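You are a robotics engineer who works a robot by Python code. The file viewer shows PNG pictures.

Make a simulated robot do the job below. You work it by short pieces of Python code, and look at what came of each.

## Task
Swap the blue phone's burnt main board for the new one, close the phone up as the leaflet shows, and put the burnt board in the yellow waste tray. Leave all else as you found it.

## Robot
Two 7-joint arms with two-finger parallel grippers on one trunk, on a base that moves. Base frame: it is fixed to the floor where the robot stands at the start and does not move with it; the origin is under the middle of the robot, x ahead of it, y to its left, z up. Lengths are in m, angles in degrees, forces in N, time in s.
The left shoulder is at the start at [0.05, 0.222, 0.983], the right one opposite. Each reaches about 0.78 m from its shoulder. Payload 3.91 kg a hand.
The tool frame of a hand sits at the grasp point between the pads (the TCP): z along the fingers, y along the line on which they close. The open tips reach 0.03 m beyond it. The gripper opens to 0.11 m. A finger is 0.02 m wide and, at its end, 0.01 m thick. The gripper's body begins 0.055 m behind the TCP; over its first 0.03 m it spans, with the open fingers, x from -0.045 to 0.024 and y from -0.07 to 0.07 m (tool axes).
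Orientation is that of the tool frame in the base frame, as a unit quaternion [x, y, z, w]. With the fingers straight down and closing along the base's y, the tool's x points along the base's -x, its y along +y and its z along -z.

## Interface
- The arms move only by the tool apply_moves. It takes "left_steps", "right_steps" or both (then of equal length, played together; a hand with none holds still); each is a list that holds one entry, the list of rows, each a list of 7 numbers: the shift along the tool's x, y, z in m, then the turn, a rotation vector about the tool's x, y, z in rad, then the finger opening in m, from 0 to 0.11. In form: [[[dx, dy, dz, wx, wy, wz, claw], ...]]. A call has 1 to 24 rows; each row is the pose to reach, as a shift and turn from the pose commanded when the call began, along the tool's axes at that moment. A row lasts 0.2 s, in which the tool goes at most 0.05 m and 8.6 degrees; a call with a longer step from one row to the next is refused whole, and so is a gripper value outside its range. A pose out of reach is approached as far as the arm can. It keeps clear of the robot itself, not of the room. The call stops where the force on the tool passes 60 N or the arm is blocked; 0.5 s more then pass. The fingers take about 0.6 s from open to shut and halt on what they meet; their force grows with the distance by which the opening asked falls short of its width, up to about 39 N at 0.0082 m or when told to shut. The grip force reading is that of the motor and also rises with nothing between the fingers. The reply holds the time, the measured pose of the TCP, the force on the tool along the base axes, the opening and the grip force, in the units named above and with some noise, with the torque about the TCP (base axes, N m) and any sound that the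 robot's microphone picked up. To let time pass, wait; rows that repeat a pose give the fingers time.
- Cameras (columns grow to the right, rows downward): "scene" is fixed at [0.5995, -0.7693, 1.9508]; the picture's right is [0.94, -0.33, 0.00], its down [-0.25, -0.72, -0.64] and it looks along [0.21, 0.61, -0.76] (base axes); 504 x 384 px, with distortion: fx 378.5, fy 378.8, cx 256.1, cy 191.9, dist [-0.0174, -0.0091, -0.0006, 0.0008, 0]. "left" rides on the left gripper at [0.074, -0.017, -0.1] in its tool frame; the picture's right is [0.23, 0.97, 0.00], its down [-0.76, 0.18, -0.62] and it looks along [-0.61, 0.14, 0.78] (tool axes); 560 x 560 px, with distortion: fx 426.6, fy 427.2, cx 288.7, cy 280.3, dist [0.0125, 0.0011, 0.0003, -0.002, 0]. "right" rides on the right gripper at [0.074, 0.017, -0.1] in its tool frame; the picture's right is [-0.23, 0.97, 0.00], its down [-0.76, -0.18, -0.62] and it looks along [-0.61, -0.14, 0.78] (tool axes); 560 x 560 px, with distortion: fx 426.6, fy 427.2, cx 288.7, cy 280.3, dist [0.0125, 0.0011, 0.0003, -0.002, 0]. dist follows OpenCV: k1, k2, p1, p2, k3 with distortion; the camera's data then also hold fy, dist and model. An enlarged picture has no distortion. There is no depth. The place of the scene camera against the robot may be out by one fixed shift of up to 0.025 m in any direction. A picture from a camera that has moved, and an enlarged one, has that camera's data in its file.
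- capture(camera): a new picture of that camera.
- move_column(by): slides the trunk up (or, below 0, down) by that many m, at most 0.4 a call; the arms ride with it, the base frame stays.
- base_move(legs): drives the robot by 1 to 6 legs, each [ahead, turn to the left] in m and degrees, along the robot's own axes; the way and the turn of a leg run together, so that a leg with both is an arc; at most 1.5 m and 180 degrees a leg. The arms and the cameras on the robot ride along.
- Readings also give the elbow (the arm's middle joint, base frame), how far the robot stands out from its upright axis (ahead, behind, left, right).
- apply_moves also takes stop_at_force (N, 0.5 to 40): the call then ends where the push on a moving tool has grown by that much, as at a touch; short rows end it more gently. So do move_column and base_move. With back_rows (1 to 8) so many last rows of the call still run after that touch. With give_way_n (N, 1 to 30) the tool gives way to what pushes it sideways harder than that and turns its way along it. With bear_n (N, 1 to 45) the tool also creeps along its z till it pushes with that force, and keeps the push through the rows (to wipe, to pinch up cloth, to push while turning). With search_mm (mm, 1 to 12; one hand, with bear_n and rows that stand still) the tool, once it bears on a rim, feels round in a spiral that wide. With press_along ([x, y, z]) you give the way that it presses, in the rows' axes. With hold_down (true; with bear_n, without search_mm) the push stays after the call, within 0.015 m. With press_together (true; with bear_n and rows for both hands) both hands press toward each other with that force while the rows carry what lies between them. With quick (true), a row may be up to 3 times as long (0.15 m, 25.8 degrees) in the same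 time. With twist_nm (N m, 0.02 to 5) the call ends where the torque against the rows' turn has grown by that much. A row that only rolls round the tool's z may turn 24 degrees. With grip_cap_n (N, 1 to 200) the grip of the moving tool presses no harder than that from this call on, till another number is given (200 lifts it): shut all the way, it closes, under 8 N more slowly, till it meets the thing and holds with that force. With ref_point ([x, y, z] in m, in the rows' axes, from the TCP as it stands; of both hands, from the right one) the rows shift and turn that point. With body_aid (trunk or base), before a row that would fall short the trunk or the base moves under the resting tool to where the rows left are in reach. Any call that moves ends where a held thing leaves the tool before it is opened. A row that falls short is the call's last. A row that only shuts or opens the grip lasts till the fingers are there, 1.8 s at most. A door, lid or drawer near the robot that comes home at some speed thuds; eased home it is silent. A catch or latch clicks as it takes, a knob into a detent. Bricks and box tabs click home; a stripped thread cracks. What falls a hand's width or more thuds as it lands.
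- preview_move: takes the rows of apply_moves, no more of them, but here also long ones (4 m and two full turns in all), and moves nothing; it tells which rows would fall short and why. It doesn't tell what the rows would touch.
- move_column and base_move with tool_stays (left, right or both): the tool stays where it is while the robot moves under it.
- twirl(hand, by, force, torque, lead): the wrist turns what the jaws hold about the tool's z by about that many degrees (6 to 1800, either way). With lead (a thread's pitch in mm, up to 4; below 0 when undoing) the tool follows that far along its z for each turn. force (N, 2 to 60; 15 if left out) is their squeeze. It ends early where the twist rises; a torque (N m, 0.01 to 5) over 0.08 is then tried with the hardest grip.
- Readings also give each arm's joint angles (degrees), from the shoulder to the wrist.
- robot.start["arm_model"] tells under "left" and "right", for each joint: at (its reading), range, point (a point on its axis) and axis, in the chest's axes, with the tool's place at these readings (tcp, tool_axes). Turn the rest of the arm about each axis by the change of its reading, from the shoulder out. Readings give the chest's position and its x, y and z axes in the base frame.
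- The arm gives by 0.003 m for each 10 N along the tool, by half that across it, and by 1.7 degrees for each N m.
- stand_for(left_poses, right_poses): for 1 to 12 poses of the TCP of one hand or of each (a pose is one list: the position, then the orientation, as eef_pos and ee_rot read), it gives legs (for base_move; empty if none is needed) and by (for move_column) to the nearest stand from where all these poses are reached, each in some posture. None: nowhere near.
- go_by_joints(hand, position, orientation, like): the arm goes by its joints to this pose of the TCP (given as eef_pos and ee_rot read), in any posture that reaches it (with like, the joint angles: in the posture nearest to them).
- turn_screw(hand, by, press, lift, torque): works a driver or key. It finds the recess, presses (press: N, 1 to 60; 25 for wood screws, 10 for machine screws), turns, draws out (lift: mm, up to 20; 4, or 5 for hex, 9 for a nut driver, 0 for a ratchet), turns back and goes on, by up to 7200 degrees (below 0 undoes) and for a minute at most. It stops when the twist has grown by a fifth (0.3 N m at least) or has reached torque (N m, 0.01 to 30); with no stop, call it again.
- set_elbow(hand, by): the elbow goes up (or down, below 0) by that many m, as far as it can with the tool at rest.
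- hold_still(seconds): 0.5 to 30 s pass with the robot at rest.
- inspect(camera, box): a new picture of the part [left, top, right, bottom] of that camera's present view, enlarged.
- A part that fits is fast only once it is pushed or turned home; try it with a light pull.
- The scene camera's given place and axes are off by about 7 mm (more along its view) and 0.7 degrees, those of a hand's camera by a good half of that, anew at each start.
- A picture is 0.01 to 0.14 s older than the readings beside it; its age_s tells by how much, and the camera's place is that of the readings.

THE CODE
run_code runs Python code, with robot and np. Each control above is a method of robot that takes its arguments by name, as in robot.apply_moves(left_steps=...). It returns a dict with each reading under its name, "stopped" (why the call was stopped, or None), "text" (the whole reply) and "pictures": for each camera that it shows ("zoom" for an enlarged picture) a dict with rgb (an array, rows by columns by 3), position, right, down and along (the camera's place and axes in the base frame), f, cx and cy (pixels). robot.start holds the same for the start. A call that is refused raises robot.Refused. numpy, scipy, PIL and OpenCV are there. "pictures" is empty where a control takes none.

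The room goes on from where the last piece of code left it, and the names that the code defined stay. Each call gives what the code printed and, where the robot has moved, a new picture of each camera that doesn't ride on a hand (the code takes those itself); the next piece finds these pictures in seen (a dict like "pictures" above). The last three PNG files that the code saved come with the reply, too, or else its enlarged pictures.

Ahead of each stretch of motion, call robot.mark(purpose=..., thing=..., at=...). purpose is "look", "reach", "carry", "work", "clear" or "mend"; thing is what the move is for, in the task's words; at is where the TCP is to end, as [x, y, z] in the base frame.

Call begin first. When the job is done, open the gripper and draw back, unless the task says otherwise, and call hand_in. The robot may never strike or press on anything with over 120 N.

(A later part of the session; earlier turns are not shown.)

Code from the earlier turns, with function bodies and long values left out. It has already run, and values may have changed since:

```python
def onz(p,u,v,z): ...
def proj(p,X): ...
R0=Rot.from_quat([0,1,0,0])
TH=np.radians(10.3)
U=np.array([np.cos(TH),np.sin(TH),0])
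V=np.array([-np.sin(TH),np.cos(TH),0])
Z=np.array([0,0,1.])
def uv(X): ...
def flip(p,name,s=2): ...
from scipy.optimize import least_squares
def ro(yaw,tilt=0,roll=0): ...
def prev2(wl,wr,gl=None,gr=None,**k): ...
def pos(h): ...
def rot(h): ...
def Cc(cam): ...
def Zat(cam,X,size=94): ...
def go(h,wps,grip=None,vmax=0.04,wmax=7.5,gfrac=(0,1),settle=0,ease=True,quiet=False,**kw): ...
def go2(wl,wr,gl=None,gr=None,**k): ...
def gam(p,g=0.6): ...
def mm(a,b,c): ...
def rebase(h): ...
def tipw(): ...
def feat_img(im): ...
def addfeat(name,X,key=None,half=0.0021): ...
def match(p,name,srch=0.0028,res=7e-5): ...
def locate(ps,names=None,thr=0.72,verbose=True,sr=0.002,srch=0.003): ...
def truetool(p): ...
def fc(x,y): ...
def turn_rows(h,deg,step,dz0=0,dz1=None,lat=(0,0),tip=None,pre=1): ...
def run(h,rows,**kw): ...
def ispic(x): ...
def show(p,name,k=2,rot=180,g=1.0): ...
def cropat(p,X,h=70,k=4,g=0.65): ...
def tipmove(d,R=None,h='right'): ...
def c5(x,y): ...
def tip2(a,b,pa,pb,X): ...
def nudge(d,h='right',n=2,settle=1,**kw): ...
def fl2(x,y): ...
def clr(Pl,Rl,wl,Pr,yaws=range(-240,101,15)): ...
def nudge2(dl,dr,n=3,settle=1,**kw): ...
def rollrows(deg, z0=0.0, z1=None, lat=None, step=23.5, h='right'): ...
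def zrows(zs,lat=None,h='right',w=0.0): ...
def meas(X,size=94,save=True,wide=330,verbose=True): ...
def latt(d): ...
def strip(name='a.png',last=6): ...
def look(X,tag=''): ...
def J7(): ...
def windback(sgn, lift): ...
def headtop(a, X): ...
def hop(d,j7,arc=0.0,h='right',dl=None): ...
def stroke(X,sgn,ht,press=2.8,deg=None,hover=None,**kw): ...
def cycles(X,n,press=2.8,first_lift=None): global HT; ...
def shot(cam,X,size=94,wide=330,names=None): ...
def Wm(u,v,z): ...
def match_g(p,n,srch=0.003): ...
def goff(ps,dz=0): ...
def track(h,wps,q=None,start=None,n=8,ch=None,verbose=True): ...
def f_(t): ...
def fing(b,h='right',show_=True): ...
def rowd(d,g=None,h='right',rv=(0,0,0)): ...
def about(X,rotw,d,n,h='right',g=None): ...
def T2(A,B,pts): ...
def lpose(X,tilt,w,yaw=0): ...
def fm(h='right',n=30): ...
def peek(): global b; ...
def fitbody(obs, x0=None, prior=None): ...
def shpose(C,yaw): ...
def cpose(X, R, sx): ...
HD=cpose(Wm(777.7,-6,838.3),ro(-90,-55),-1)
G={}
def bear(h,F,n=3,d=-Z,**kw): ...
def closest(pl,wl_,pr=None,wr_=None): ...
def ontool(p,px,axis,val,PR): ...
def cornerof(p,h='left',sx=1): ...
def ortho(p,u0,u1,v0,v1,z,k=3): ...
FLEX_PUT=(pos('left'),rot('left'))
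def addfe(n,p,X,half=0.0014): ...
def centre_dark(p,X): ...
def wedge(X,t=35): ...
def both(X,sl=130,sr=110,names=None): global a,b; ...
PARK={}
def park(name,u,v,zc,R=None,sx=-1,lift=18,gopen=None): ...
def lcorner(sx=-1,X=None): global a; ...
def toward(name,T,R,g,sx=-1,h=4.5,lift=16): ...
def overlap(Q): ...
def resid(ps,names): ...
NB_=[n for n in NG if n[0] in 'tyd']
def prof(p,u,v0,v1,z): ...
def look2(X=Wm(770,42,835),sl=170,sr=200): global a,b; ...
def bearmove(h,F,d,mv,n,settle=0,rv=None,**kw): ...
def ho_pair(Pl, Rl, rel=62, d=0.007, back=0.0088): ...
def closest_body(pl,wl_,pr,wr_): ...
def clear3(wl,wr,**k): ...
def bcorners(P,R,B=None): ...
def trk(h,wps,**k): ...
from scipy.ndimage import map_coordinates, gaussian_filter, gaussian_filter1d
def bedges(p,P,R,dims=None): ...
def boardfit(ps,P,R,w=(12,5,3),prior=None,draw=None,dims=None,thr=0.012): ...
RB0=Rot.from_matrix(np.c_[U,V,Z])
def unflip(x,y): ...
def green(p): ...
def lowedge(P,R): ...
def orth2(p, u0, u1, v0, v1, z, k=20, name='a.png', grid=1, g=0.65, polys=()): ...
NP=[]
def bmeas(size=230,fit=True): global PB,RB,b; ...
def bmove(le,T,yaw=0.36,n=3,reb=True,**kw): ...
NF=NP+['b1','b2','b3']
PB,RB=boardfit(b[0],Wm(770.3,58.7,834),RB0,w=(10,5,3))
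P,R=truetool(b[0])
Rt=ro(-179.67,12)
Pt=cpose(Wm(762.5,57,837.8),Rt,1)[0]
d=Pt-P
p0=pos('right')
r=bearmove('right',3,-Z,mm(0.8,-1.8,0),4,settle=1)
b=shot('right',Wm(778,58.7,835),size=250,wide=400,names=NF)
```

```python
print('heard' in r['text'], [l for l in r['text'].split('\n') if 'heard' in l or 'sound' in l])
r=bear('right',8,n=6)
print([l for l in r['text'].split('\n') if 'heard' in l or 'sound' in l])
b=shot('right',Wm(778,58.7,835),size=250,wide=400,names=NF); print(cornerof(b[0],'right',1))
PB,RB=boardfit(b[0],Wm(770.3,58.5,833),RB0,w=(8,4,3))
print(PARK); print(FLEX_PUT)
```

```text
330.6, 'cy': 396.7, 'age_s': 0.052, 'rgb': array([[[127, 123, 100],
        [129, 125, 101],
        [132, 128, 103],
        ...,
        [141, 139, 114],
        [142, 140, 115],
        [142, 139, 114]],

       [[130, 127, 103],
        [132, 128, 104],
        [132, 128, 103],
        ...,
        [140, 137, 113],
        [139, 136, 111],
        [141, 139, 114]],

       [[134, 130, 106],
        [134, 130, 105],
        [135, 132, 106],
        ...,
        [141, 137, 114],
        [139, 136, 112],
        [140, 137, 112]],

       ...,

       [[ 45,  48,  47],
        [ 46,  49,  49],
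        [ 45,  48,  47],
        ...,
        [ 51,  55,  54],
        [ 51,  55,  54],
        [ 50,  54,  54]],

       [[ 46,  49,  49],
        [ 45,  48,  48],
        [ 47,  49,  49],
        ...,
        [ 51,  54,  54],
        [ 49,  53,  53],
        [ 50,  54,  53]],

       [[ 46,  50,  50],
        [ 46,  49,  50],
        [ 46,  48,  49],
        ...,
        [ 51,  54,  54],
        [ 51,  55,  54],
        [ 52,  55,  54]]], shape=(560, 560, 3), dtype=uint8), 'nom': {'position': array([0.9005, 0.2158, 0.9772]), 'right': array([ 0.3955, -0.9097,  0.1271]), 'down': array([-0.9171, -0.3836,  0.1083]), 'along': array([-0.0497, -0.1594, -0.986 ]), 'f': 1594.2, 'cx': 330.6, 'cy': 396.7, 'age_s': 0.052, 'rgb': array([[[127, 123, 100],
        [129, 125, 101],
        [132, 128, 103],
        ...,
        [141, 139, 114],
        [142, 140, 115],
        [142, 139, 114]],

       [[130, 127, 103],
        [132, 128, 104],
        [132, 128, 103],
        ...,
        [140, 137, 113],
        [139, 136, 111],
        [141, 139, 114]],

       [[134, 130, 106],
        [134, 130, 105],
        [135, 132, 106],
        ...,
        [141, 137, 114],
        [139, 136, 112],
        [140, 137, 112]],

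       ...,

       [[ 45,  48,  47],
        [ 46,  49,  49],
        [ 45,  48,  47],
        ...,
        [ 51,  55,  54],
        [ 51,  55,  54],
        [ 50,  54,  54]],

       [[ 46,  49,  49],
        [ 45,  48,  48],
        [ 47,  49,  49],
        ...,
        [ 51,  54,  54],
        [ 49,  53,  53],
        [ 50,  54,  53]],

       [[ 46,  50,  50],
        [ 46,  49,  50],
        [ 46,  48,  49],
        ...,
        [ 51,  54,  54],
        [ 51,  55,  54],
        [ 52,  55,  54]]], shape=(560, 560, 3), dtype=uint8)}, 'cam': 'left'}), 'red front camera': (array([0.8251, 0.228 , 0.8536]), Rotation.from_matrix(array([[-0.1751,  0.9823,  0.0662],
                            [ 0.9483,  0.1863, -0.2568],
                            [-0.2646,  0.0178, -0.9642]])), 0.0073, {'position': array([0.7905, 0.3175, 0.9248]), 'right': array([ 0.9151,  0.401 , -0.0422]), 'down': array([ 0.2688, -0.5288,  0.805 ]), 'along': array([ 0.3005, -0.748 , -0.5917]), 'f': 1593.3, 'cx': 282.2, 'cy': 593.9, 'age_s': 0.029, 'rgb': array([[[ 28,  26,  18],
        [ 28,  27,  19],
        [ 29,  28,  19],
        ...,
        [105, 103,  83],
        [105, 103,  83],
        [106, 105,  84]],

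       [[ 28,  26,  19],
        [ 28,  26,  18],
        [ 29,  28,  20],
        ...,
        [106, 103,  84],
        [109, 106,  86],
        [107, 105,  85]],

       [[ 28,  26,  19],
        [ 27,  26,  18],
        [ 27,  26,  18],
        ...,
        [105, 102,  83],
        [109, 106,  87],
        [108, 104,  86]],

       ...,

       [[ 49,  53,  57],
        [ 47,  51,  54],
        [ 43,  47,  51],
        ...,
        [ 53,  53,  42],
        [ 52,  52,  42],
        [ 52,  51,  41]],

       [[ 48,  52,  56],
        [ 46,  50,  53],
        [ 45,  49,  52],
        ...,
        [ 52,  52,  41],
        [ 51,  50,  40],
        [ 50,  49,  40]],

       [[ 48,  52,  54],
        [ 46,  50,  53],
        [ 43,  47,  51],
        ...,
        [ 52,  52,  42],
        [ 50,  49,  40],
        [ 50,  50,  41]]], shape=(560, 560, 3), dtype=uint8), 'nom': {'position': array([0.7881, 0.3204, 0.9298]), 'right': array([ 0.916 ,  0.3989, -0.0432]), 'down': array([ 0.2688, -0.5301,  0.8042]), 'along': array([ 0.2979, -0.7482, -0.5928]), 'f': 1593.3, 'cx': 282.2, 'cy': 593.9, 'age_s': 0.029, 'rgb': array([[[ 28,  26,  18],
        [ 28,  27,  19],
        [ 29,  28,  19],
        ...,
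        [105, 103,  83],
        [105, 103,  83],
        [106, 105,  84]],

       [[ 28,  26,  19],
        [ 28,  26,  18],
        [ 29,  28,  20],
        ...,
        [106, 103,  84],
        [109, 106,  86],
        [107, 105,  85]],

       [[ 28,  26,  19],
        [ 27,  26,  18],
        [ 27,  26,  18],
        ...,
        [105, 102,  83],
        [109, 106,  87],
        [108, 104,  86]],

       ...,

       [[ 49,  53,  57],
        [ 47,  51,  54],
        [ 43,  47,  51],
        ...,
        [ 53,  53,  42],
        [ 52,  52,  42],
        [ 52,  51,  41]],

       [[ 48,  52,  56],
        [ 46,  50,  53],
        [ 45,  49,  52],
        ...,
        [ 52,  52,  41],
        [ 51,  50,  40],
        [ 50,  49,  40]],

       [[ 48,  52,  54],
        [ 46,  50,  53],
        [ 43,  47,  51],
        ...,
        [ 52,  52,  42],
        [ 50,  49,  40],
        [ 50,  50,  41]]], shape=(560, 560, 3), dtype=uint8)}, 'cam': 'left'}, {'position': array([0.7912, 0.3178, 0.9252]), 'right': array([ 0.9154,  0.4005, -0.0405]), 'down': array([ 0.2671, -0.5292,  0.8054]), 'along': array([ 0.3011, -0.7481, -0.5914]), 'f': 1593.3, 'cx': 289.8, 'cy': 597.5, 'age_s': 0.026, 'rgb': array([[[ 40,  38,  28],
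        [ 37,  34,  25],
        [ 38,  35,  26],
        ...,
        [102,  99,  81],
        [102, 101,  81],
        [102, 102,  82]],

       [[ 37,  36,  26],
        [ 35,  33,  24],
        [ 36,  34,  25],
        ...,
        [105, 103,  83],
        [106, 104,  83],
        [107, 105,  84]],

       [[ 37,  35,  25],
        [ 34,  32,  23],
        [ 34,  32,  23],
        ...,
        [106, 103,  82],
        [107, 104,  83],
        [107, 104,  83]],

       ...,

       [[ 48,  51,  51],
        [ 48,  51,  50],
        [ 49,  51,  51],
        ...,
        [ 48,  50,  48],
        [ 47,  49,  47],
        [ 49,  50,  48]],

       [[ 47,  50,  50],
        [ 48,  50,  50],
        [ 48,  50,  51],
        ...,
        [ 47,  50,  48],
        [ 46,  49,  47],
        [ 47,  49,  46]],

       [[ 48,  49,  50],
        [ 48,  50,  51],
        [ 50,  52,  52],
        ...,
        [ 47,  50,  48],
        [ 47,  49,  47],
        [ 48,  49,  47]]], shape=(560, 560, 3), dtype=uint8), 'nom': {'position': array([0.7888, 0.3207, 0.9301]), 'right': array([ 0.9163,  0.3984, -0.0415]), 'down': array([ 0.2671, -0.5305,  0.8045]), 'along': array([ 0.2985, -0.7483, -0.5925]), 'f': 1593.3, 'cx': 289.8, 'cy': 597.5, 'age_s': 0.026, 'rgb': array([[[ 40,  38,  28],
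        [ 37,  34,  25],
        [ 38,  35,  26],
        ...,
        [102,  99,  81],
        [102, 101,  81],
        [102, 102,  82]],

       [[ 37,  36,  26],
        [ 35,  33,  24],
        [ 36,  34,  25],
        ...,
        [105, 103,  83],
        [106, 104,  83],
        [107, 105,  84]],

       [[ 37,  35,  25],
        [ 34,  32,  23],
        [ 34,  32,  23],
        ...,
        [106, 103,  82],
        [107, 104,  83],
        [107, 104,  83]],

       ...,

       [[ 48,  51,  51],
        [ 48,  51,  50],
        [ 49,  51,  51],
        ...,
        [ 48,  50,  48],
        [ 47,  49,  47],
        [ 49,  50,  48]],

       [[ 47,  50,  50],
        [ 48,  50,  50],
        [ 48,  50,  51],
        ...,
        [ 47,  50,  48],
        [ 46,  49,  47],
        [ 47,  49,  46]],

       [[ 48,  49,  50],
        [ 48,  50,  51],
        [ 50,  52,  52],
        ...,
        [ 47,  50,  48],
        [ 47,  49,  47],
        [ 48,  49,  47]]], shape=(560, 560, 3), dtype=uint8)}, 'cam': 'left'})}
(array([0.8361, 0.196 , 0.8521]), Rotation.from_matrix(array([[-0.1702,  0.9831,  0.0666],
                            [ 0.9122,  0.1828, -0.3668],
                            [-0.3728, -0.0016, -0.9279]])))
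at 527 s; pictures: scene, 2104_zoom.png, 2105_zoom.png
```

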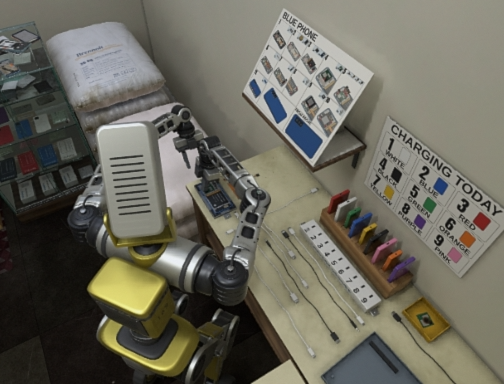

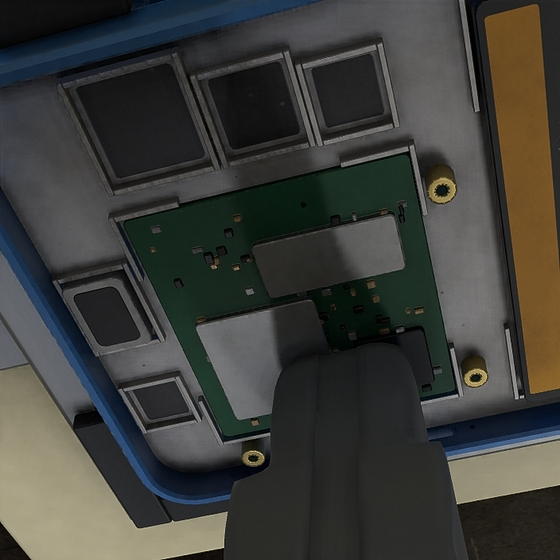

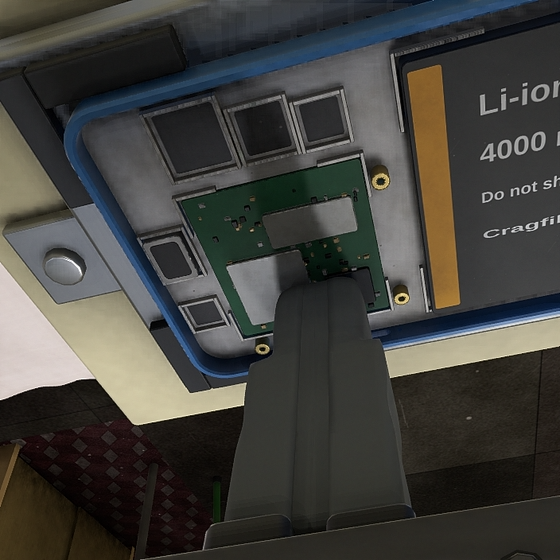

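```python
print([l for l in r['text'].split('\n') if 'heard' in l or 'sound' in l or 'force' in l])
print((uv(PB)*1000).round(2),np.degrees(uv((RB*RB0.inv()).as_rotvec())).round(2))
def ytr(R):
    e=(R*R0.inv()).as_euler('ZXY',degrees=True); return np.round([e[0]-np.degrees(TH),-e[2],e[1]],1)
for k,v in PARK.items(): print(k,(uv(v[0])*1000).round(1),ytr(v[1]),v[2],len(v))
print((uv(FLEX_PUT[0])*1000).round(1),ytr(FLEX_PUT[1]))
print((uv(HD[0])*1000).round(1),ytr(HD[1]) if len(HD)>1 else HD)
print({k:(np.round(uv(np.array(v))*1000,2).tolist() if np.shape(v)==(3,) else type(v)) for k,v in G.items() if k[0] in 'ct'})
```

```text
['left_force: [-0.2, -0.4, 1.0]', 'left_mean force: [-0.13, 0.04, 0.15]', 'left_finger_force: 0.1', 'right_force: [-1.1, -0.1, 6.4]', 'right_mean force: [-0.1, -0.53, 6.9]', 'right_finger_force: 30.4']
[769.52  58.61 832.06] [ 0.61  0.23 -0.23]
black camera [977.1  32.  851.1] [-179.5  -33.    -0. ] 0.0125 5
white camera [947.5  37.  853.2] [-177.7  -33.1   -0.2] 0.0094 5
yellow camera [917.3  33.8 853.1] [-177.9  -32.9    0.1] 0.0077 5
red front camera [852.6  76.8 853.6] [-89.6  15.3   1. ] 0.0073 5
[857.7  43.3 852.1] [-89.8  21.9  -0.1]
[777.7 -24.7 863.1] [-90. -55.   0.]
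{'tM+': [796.26, 73.19, 835.47], 'tM-': [796.35, 67.97, 835.48], 'can++': [773.25, 74.85, 834.17], 'can-+': [753.41, 74.71, 834.27], 'can--': [753.49, 56.76, 834.41]}
at 527 s; pictures: none, as the robot has not moved
```

```python
rebase('right'); rebase('left'); pr0=pos('right'); pl0=pos('left')
RV=ro(-90,-52); PV=Wm(790,-60,890)
wr=[(pr0+mm(0,-2,18),None,0.012),(Wm(775,-25,905),ro(-160,-5)),(Wm(787,-62,897),ro(-115,-35)),(PV,RV)]
RY=ro(-179.67,-33); PY=PARK['yellow camera'][0]
wl=[(pl0+mm(5,0,8),ro(-100,14)),(Wm(830,150,905),ro(-135,-5)),(PY+mm(-15,25,35),ro(-170,-27)),(PY+mm(0,0,11),RY,0.012)]
clear3(wl,wr,gl=0.017); r=prev2(wl,wr,gl=0.017)
trk('left',wl)
closest((PY,RY),0.017,(PV,RV),0.001); closest((cpose(Wm(803,45,835),RY,-1)[0],RY),0.012,(PV,RV),0.001)
for i,k in enumerate(['yellow camera','white camera','black camera']):
    flip(gam(PARK[k][4],0.65),'n%d.png'%i,2)
```

```text
17 [36, 32, 41, 62, 80, 87, 91, 80, 70, 61, 56, 53, 47, 49, 50, 52, 52]
17 every row is in reach
left [0.779 0.185 0.893] J [  85   24  -79   50   94  -99 -110] err 0.0 elb [0.51 0.15 1.06] wr [0.79 0.23 1.08]
left [0.83  0.15  0.905] J [  89   19  -84   60   82  -91 -131] err 0.0 elb [0.53 0.14 1.07] wr [0.82 0.14 1.09]
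left [0.902 0.059 0.888] J [  85   16  -86   74   70  -68 -146] err 0.0 elb [0.54 0.13 1.05] wr [0.82 0.04 1.06]
left [0.917 0.034 0.864] J [  81   15  -86   75   67  -59 -153] err 0.0 elb [0.54 0.13 1.03] wr [0.81 0.03 1.02]
min 0.0488 L [-24.  70. -99.] R [10. 15. -2.]
min 0.0307 L [  0.  70. -55.] R [ 10. -15.   6.]
at 527 s; pictures: scene, n0.png, n1.png, n2.png
```

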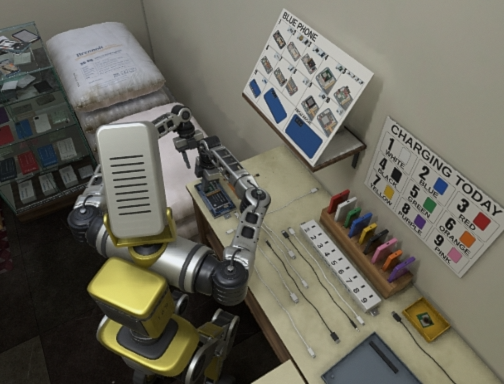

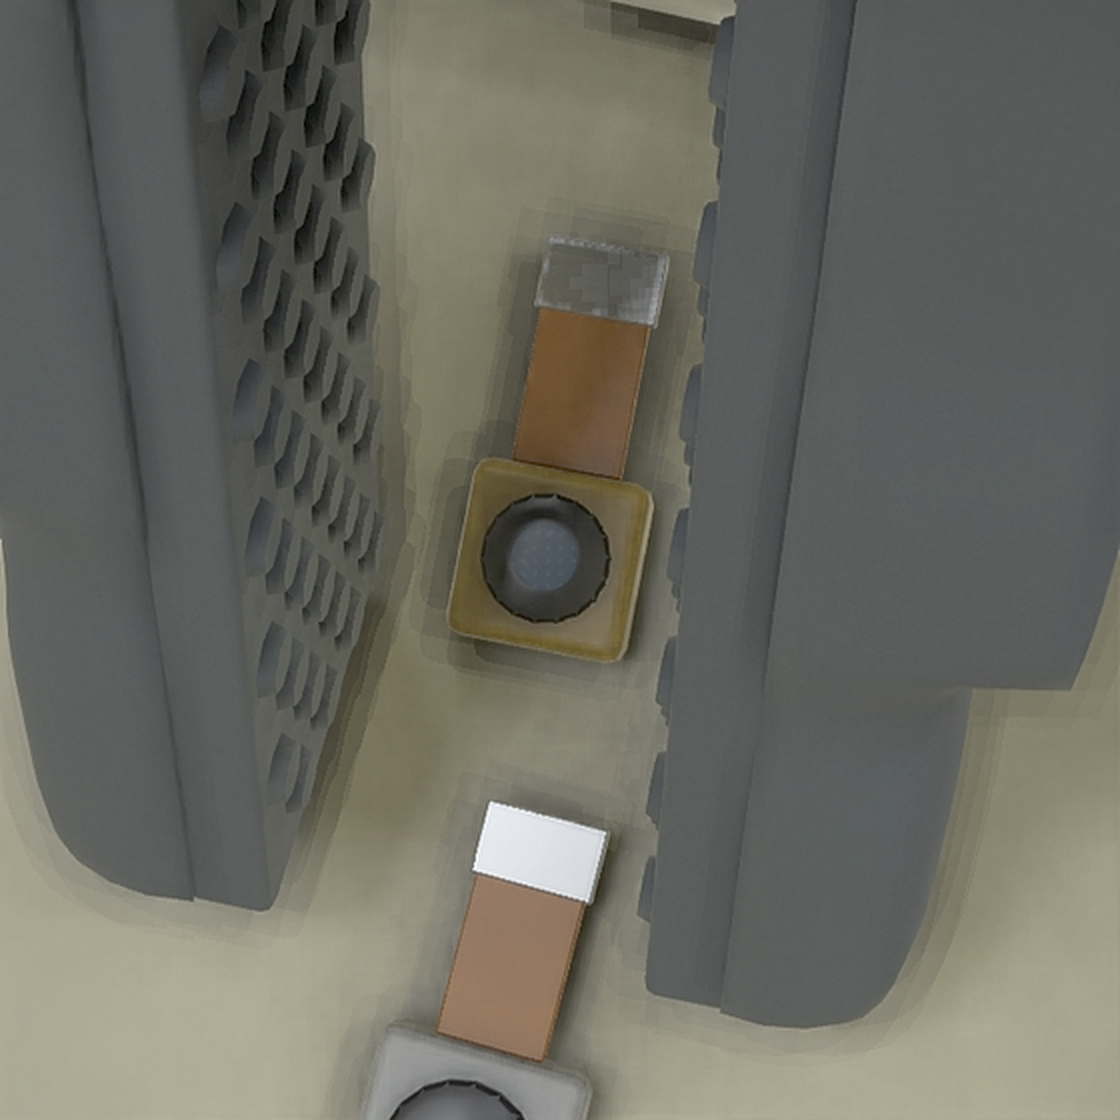

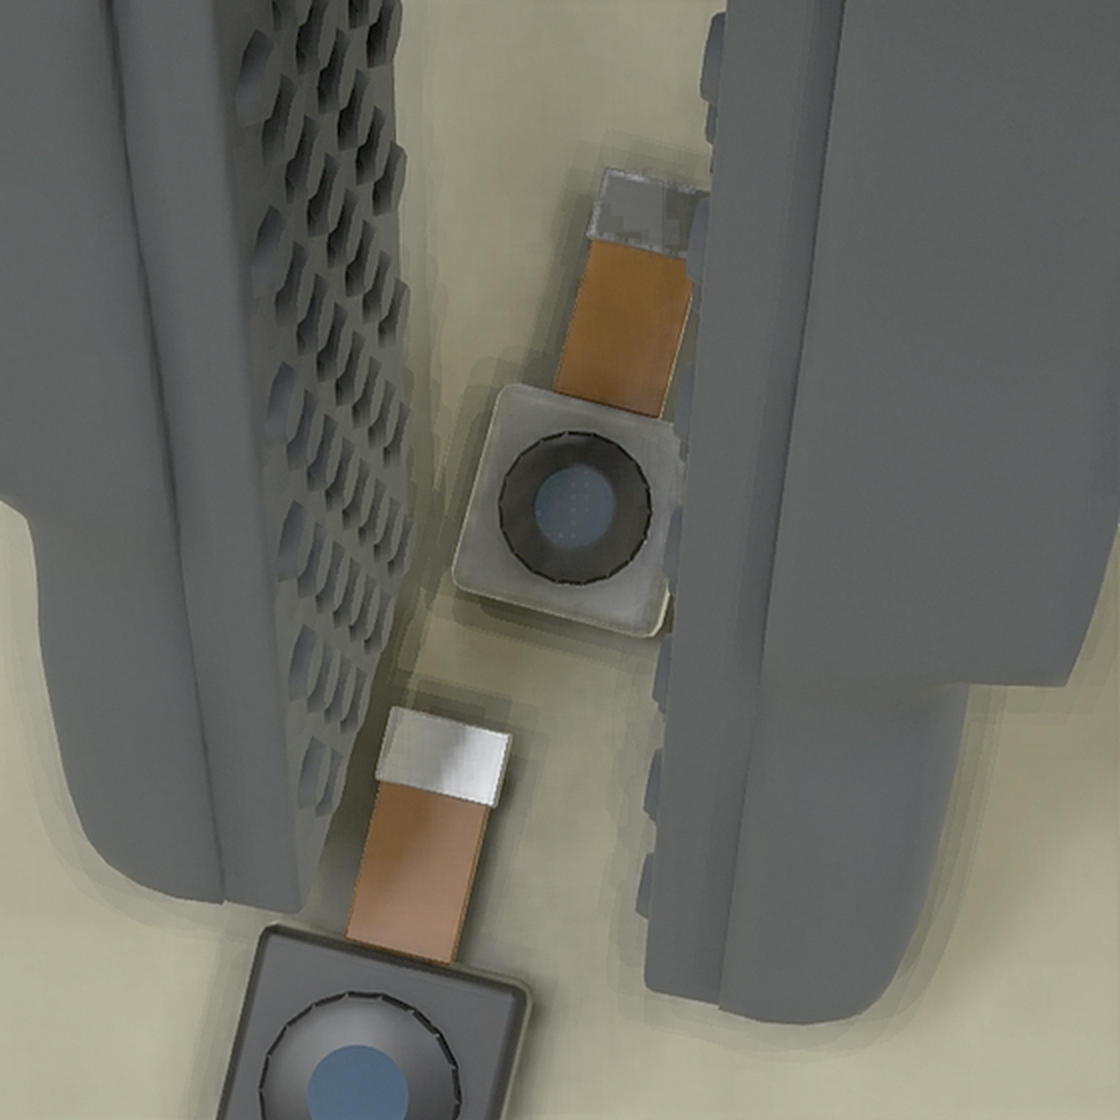

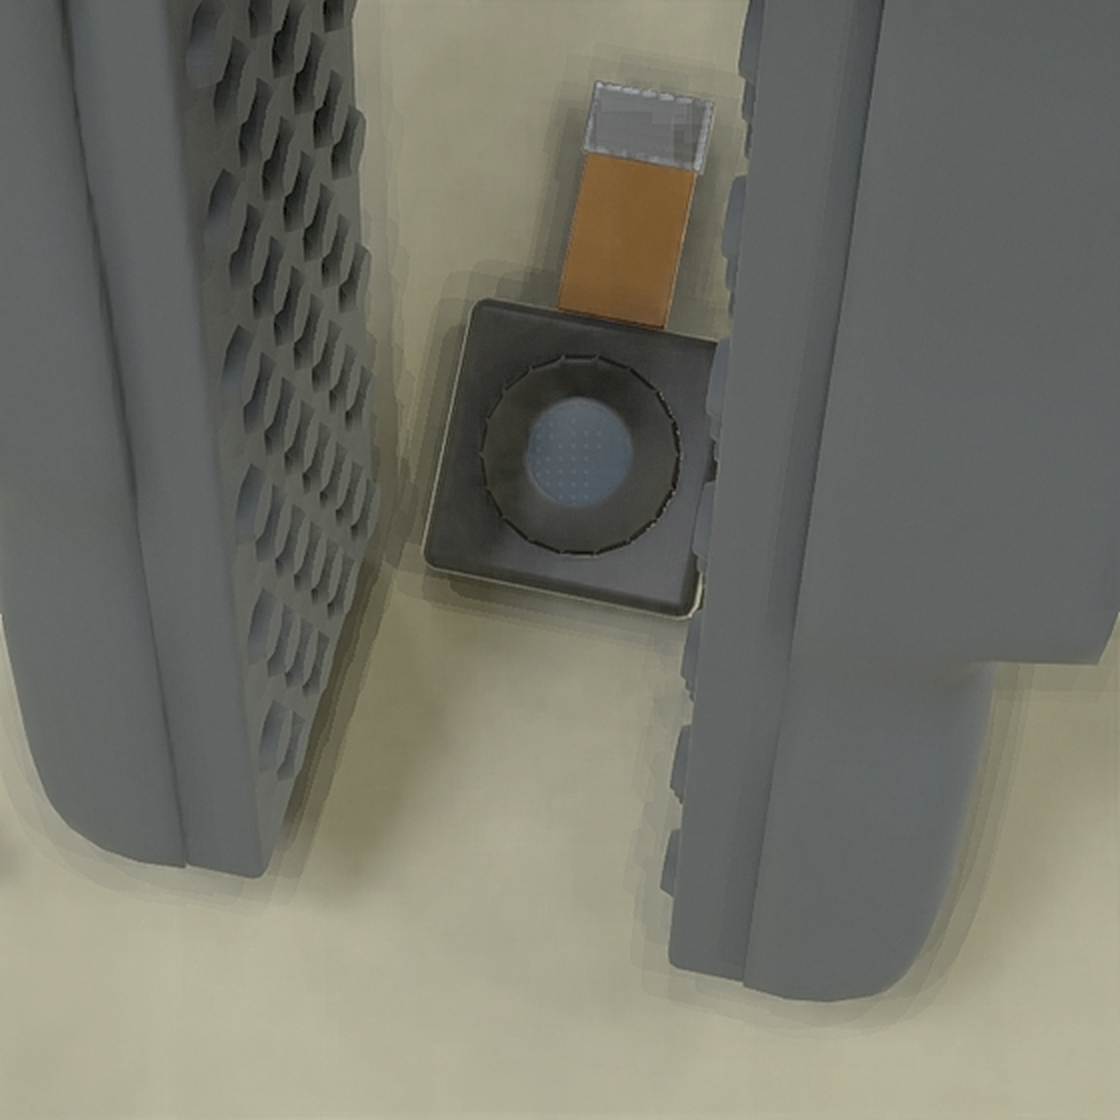

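```python
RV=ro(-112,-52); PV=Wm(795,-66,890)
wr=[(pr0+mm(0,-2,18),None,0.012),(Wm(775,-25,905),ro(-163,-5)),(Wm(790,-64,897),ro(-128,-35)),(PV,RV)]
clear3(wl,wr,gl=0.015); r=prev2(wl,wr,gl=0.015); assert 'every row is in reach' in r['text']
closest((PY,RY),0.017,(PV,RV),0.001); closest((cpose(Wm(803,45,835),RY,-1)[0],RY),0.012,(PV,RV),0.001)
robot.mark(purpose='reach',thing='yellow camera',at=[float(x) for x in PY])
r=go2(wl,wr,gl=0.015,settle=1)
XY=Wm(924,34,823)
z=Zat('left',XY,size=170); flip(gam(z,0.65),'a.png',2)
p=Cc('right'); flip(gam(p,0.65),'b.png',2)
```

```text
16 [36, 31, 36, 56, 74, 81, 88, 76, 64, 55, 54, 47, 49, 53, 58, 54]
16 every row is in reach
min 0.0474 L [-24.  70. -77.] R [10. 11. 30.]
min 0.0355 L [ 12.  70. -55.] R [ 10. -15.   6.]
left t 530.1 uvz [0.9186 0.0332 0.8661] err [ 1.3 -0.6  2. ] ytr [-179.82  -32.75   -0.09] F [-1.4  0.1  0.5] w 0.0146 ff 0.1 J [  82   15  -87   75   68  -58 -153] stop None
right t 530.1 uvz [ 0.7972 -0.0642  0.8877] err [ 2.2  1.8 -2.3] ytr [-111.77  -51.85    0.32] F [ 0.3  0.7 -0.3] w 0.0 ff 30.6 J [  81   38  -97  129 -154   64   75] stop None
at 530 s; pictures: scene, a.png, b.png
```

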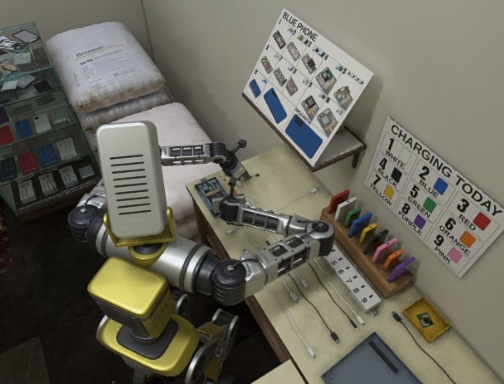

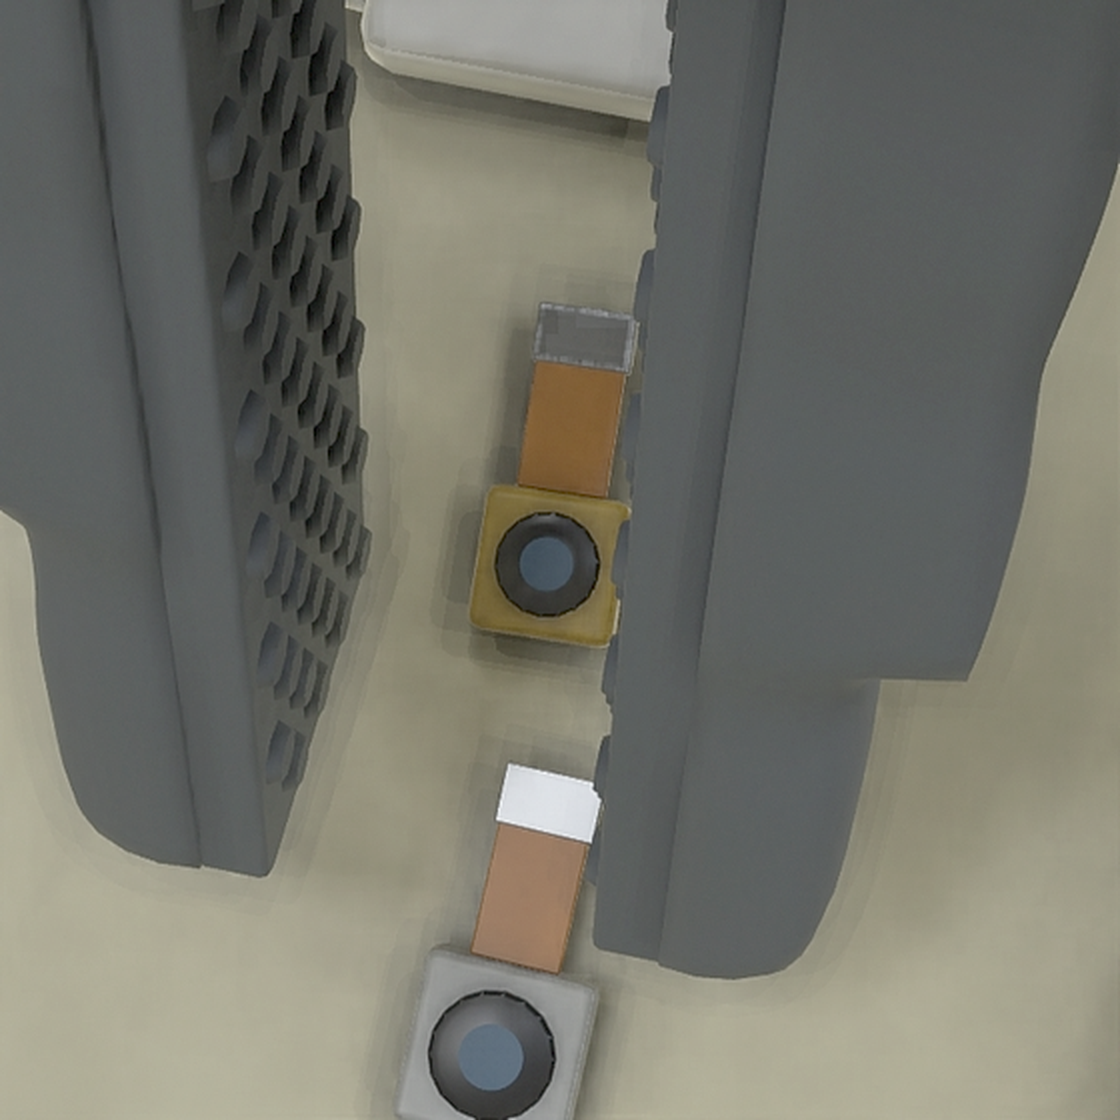

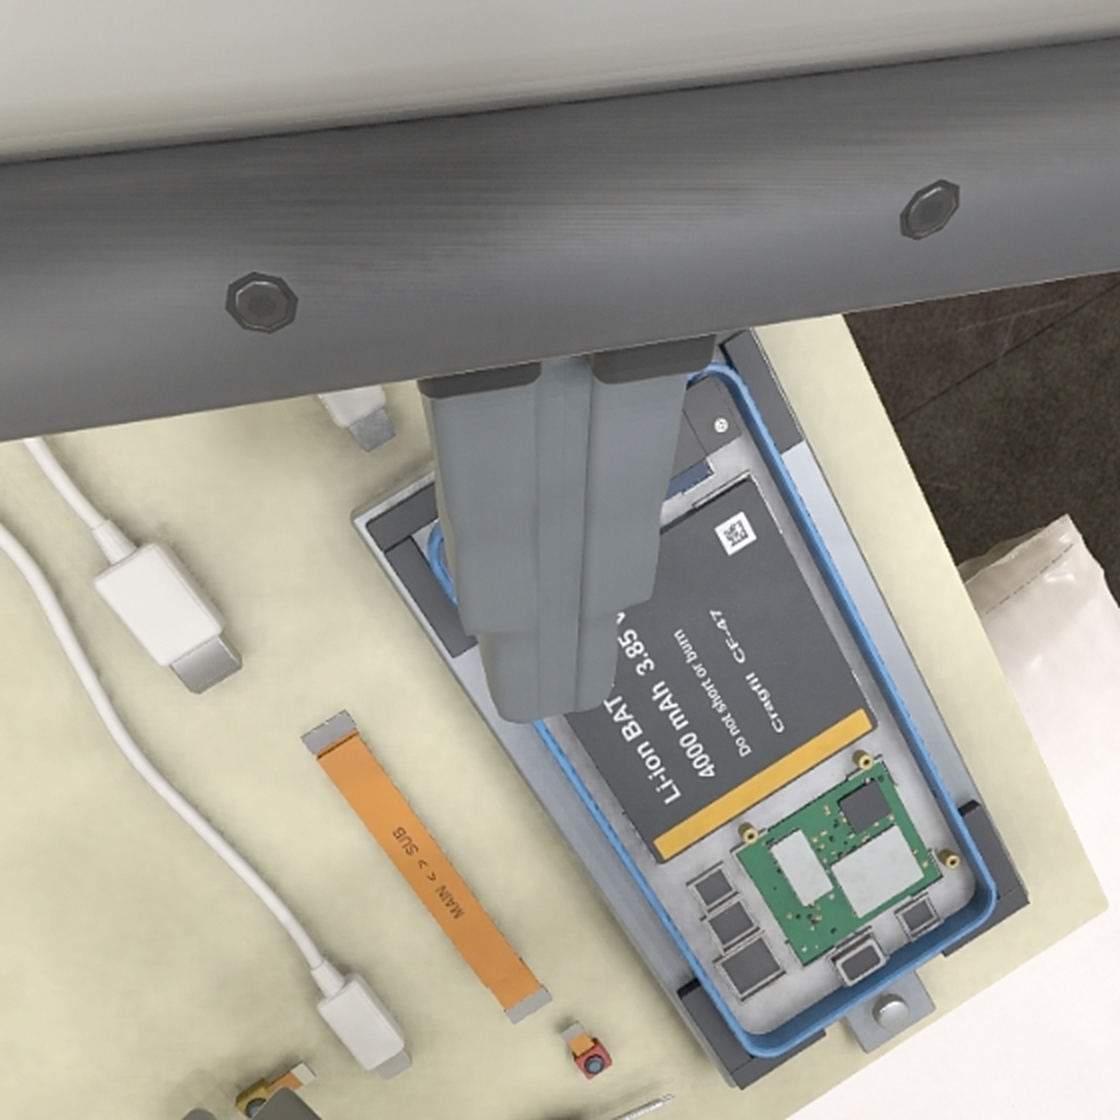

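```python
def lens(p,X,r0=0.0014,verbose=True):
    # centre of the blue-grey lens glass near X (on the plane z of X), by radial edges
    im=gaussian_filter(p['rgb'].astype(float),(0.7,0.7,0)); g=im[...,2]-0.6*im[...,0]; X=X.copy()
    for it in range(4):
        an=np.linspace(0,2*np.pi,48,endpoint=False); rs=np.linspace(0.45,1.5,60)*r0; pts=[]
        for t in an:
            dv=np.cos(t)*U+np.sin(t)*V; q=proj(p,X+rs[:,None]*dv); pr=map_coordinates(g,[q[:,1],q[:,0]],order=1); j=(-gaussian_filter1d(pr,1.5,order=1)).argmax(); pts.append([rs[j]*np.cos(t),rs[j]*np.sin(t)])
        pts=np.array(pts)*1e3; s=least_squares(lambda x:np.hypot(pts[:,0]-x[0],pts[:,1]-x[1])-x[2],[0,0,r0*1e3],loss='cauchy',f_scale=0.05)
        X=X+mm(s.x[0],s.x[1],0); r0=s.x[2]*1e-3
    if verbose: print('lens',(uv(X)*1000).round(2),'r',round(r0*1000,3),'med',np.median(abs(s.fun)).round(3))
    return X,r0
XYl,rY=lens(z,onz(z,*unflip(546,564),0.8245))
XWl,rW=lens(z,onz(z,*unflip(490,1057),0.8245),0.0017)
for nme,pts in dict(Y=[(538,302),(637,314),(532,362),(628,373)],W=[(508,764),(498,822),(592,843)]).items():
    print(nme,[ (uv(onz(z,*unflip(*q),0.8227))*1000)[:2].round(2).tolist() for q in pts])
orth2(z,905,962,22,48,823.5,k=20,name='a.png',grid=2)
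print('corner',cornerof(z,'left',-1))
zr=shot('right',XYl,size=94,wide=540,names=NF+NB_); flip(gam(zr[0],0.65),'b.png',2)
```

```text
lens [924.55  33.7  824.5 ] r 1.528 med 0.007
lens [952.15  35.89 824.5 ] r 1.829 med 0.026
Y [[909.67, 30.13], [909.33, 35.91], [913.18, 30.46], [912.79, 36.05]]
W [[936.13, 33.56], [939.46, 33.63], [939.53, 39.11]]
corner [926.4974  33.2529 836.0458]
loc 20 d [-1.13  0.03  0.2 ] [ 0.1  -0.37 -0.05] rms 0.086 ['b2', 'b3']
at 530 s; pictures: a.png, b.png
```

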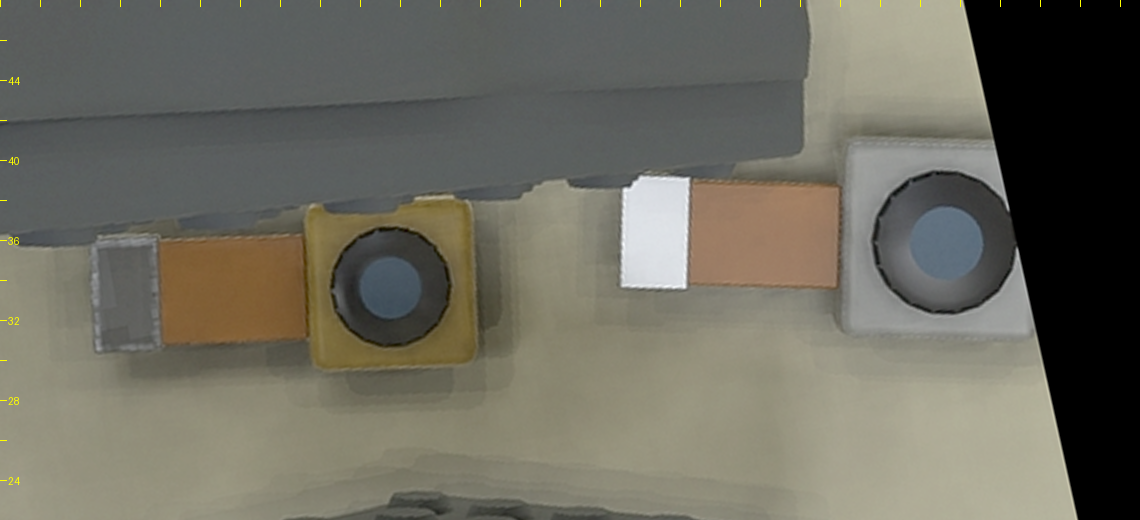

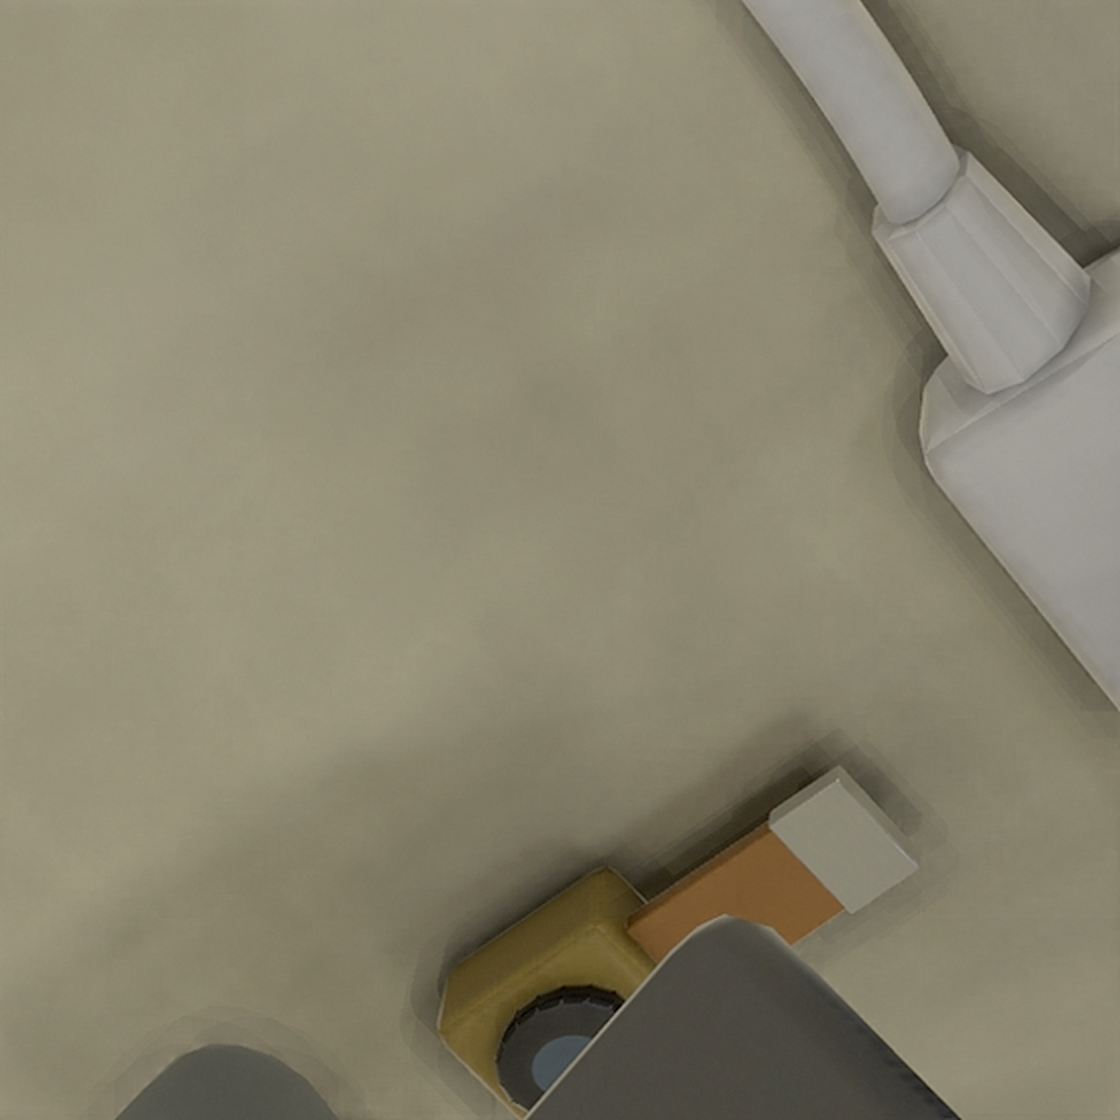

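```python
def lgo(T,R,p,sx=-1,n=4,**kw):
    # move the left finger corner to T (mm, in the frame of picture p)
    Pt,Rt=truetool(p); P=cpose(Wm(*T),R,sx)[0]; d=P-Pt; rebase('left'); print('d',(uv(d)*1000).round(2))
    return go('left',[(pos('left')+d,R*Rt.inv()*rot('left'),np.linalg.norm(d)/n+1e-6)],settle=1,**kw)
lgo((923.7,33.7,822.3),ro(-178.2,-33),z)
z=Zat('left',XYl,size=150); flip(gam(z,0.65),'a.png',2)
X_,r_=lens(z,XYl,rY); print('corner',cornerof(z,'left',-1))
def ldist(p,X,r): return r/np.linalg.norm(X-p['position'])
k1=PARK['yellow camera'][4]; X1,r1=lens(k1,onz(k1,*unflip(545,558),0.8245),rY); print('park corner',cornerof(k1,'left',-1))
zr=shot('right',XYl,size=94,wide=540,names=NF+NB_); flip(gam(zr[0],0.65),'b.png',2)
```

```text
d [ -2.93   0.27 -13.78]
left t 531.3 uvz [0.915  0.0349 0.8512] err [-0.7  1.4 -1.1] ytr [-178.11  -32.93    0.11] F [ 0.2 -0.5 -0.4] w 0.0146 ff 0.0 J [  80   16  -88   75   65  -57 -150] stop None
lens [923.59  33.94 824.5 ] r 1.614 med 0.028
corner [922.9342  35.0684 821.1715]
lens [924.02  33.56 824.5 ] r 1.61 med 0.026
park corner [925.2644  34.0624 823.0658]
loc 20 d [-1.27  0.02  0.08] [ 0.13 -0.39 -0.1 ] rms 0.087 ['b2', 'b3']
at 531 s; pictures: scene, a.png, b.png
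```

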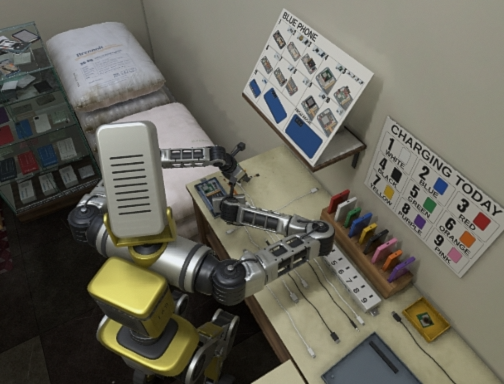

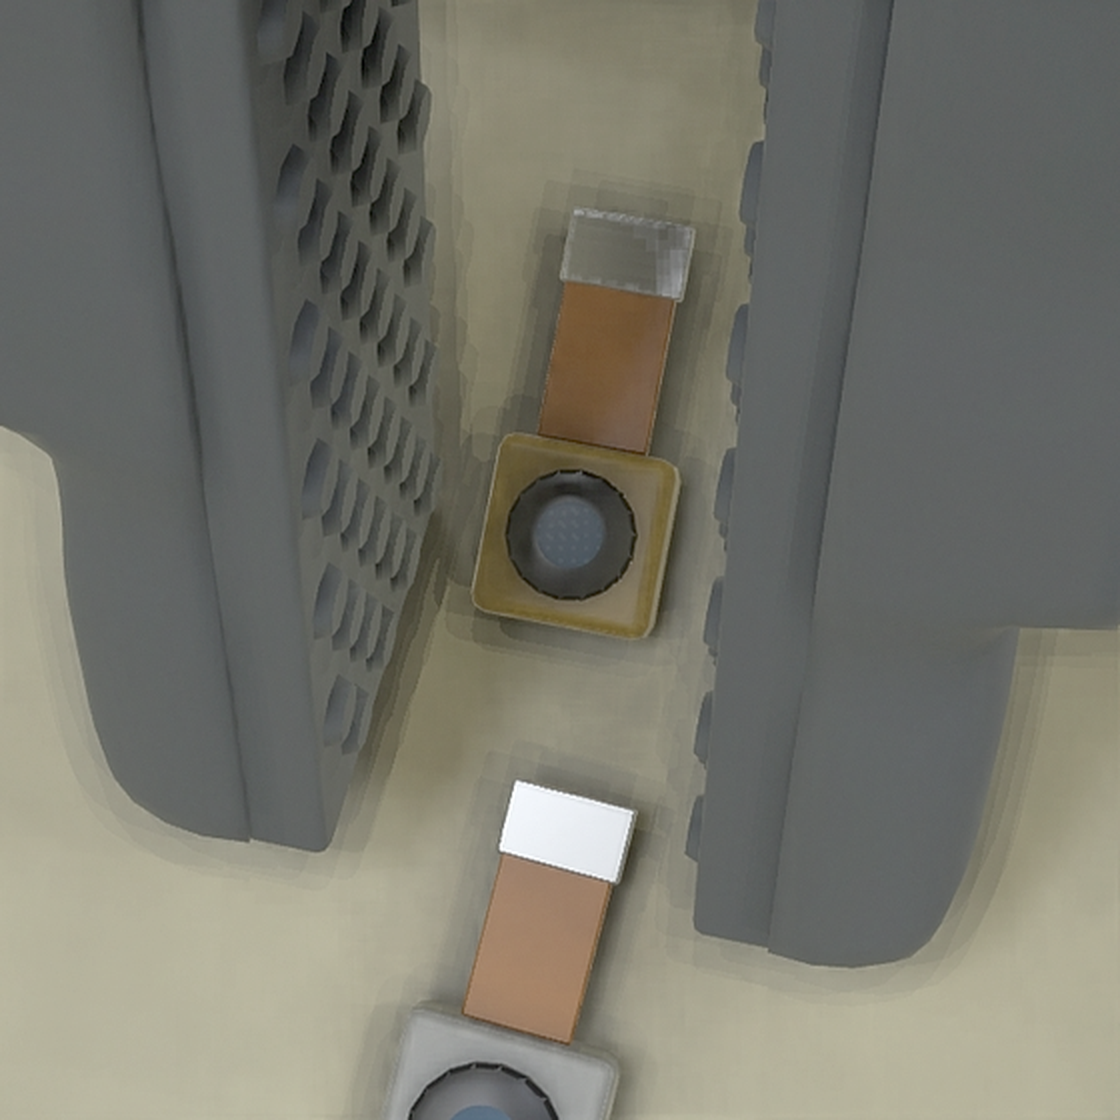

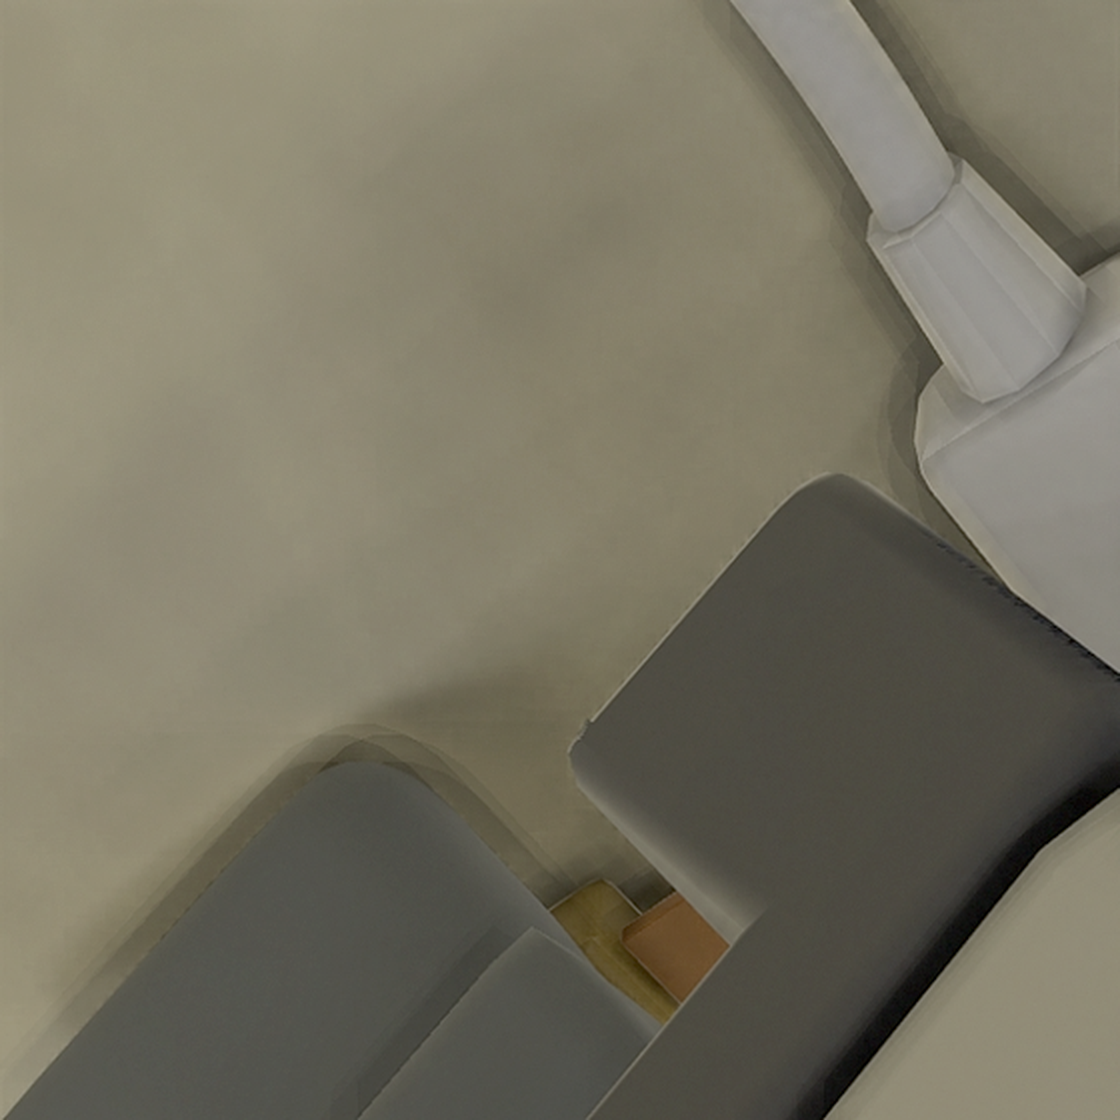

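```python
rows=[rowd(mm(0,-0.6,0.5),0.012,'left'),rowd(mm(0,-1.0,0.9),0.0095,'left')]+[rowd(mm(0,-1.0,0.9),g,'left') for g in (0.008,0.0065,0.0057,0.0057,0.0057)]
run('left',rows)
z=Zat('left',XYl,size=150); flip(gam(z,0.65),'a.png',2)
X_,r_=lens(z,onz(z,*unflip(560,540),0.8245),rY); print('corner',cornerof(z,'left',-1))
```

```text
left t 533.3 uvz [0.9155 0.0342 0.8529] err [-0.2  1.7 -0.3] ytr [-178.06  -32.96    0.19] F [0.  0.  0.2] w 0.0079 ff 8.7 J [  80   16  -88   76   65  -58 -150] stop None
  > left_mean force: [-0.07, 0.05, 0.12]
  > right_mean force: [-0.06, -0.07, 0.11]
  M [-0.01, 0.0, 0.0]
lens [923.93  34.24 824.5 ] r 1.546 med 0.003
corner [923.4348  34.3374 822.876 ]
at 533 s; pictures: scene, a.png
```

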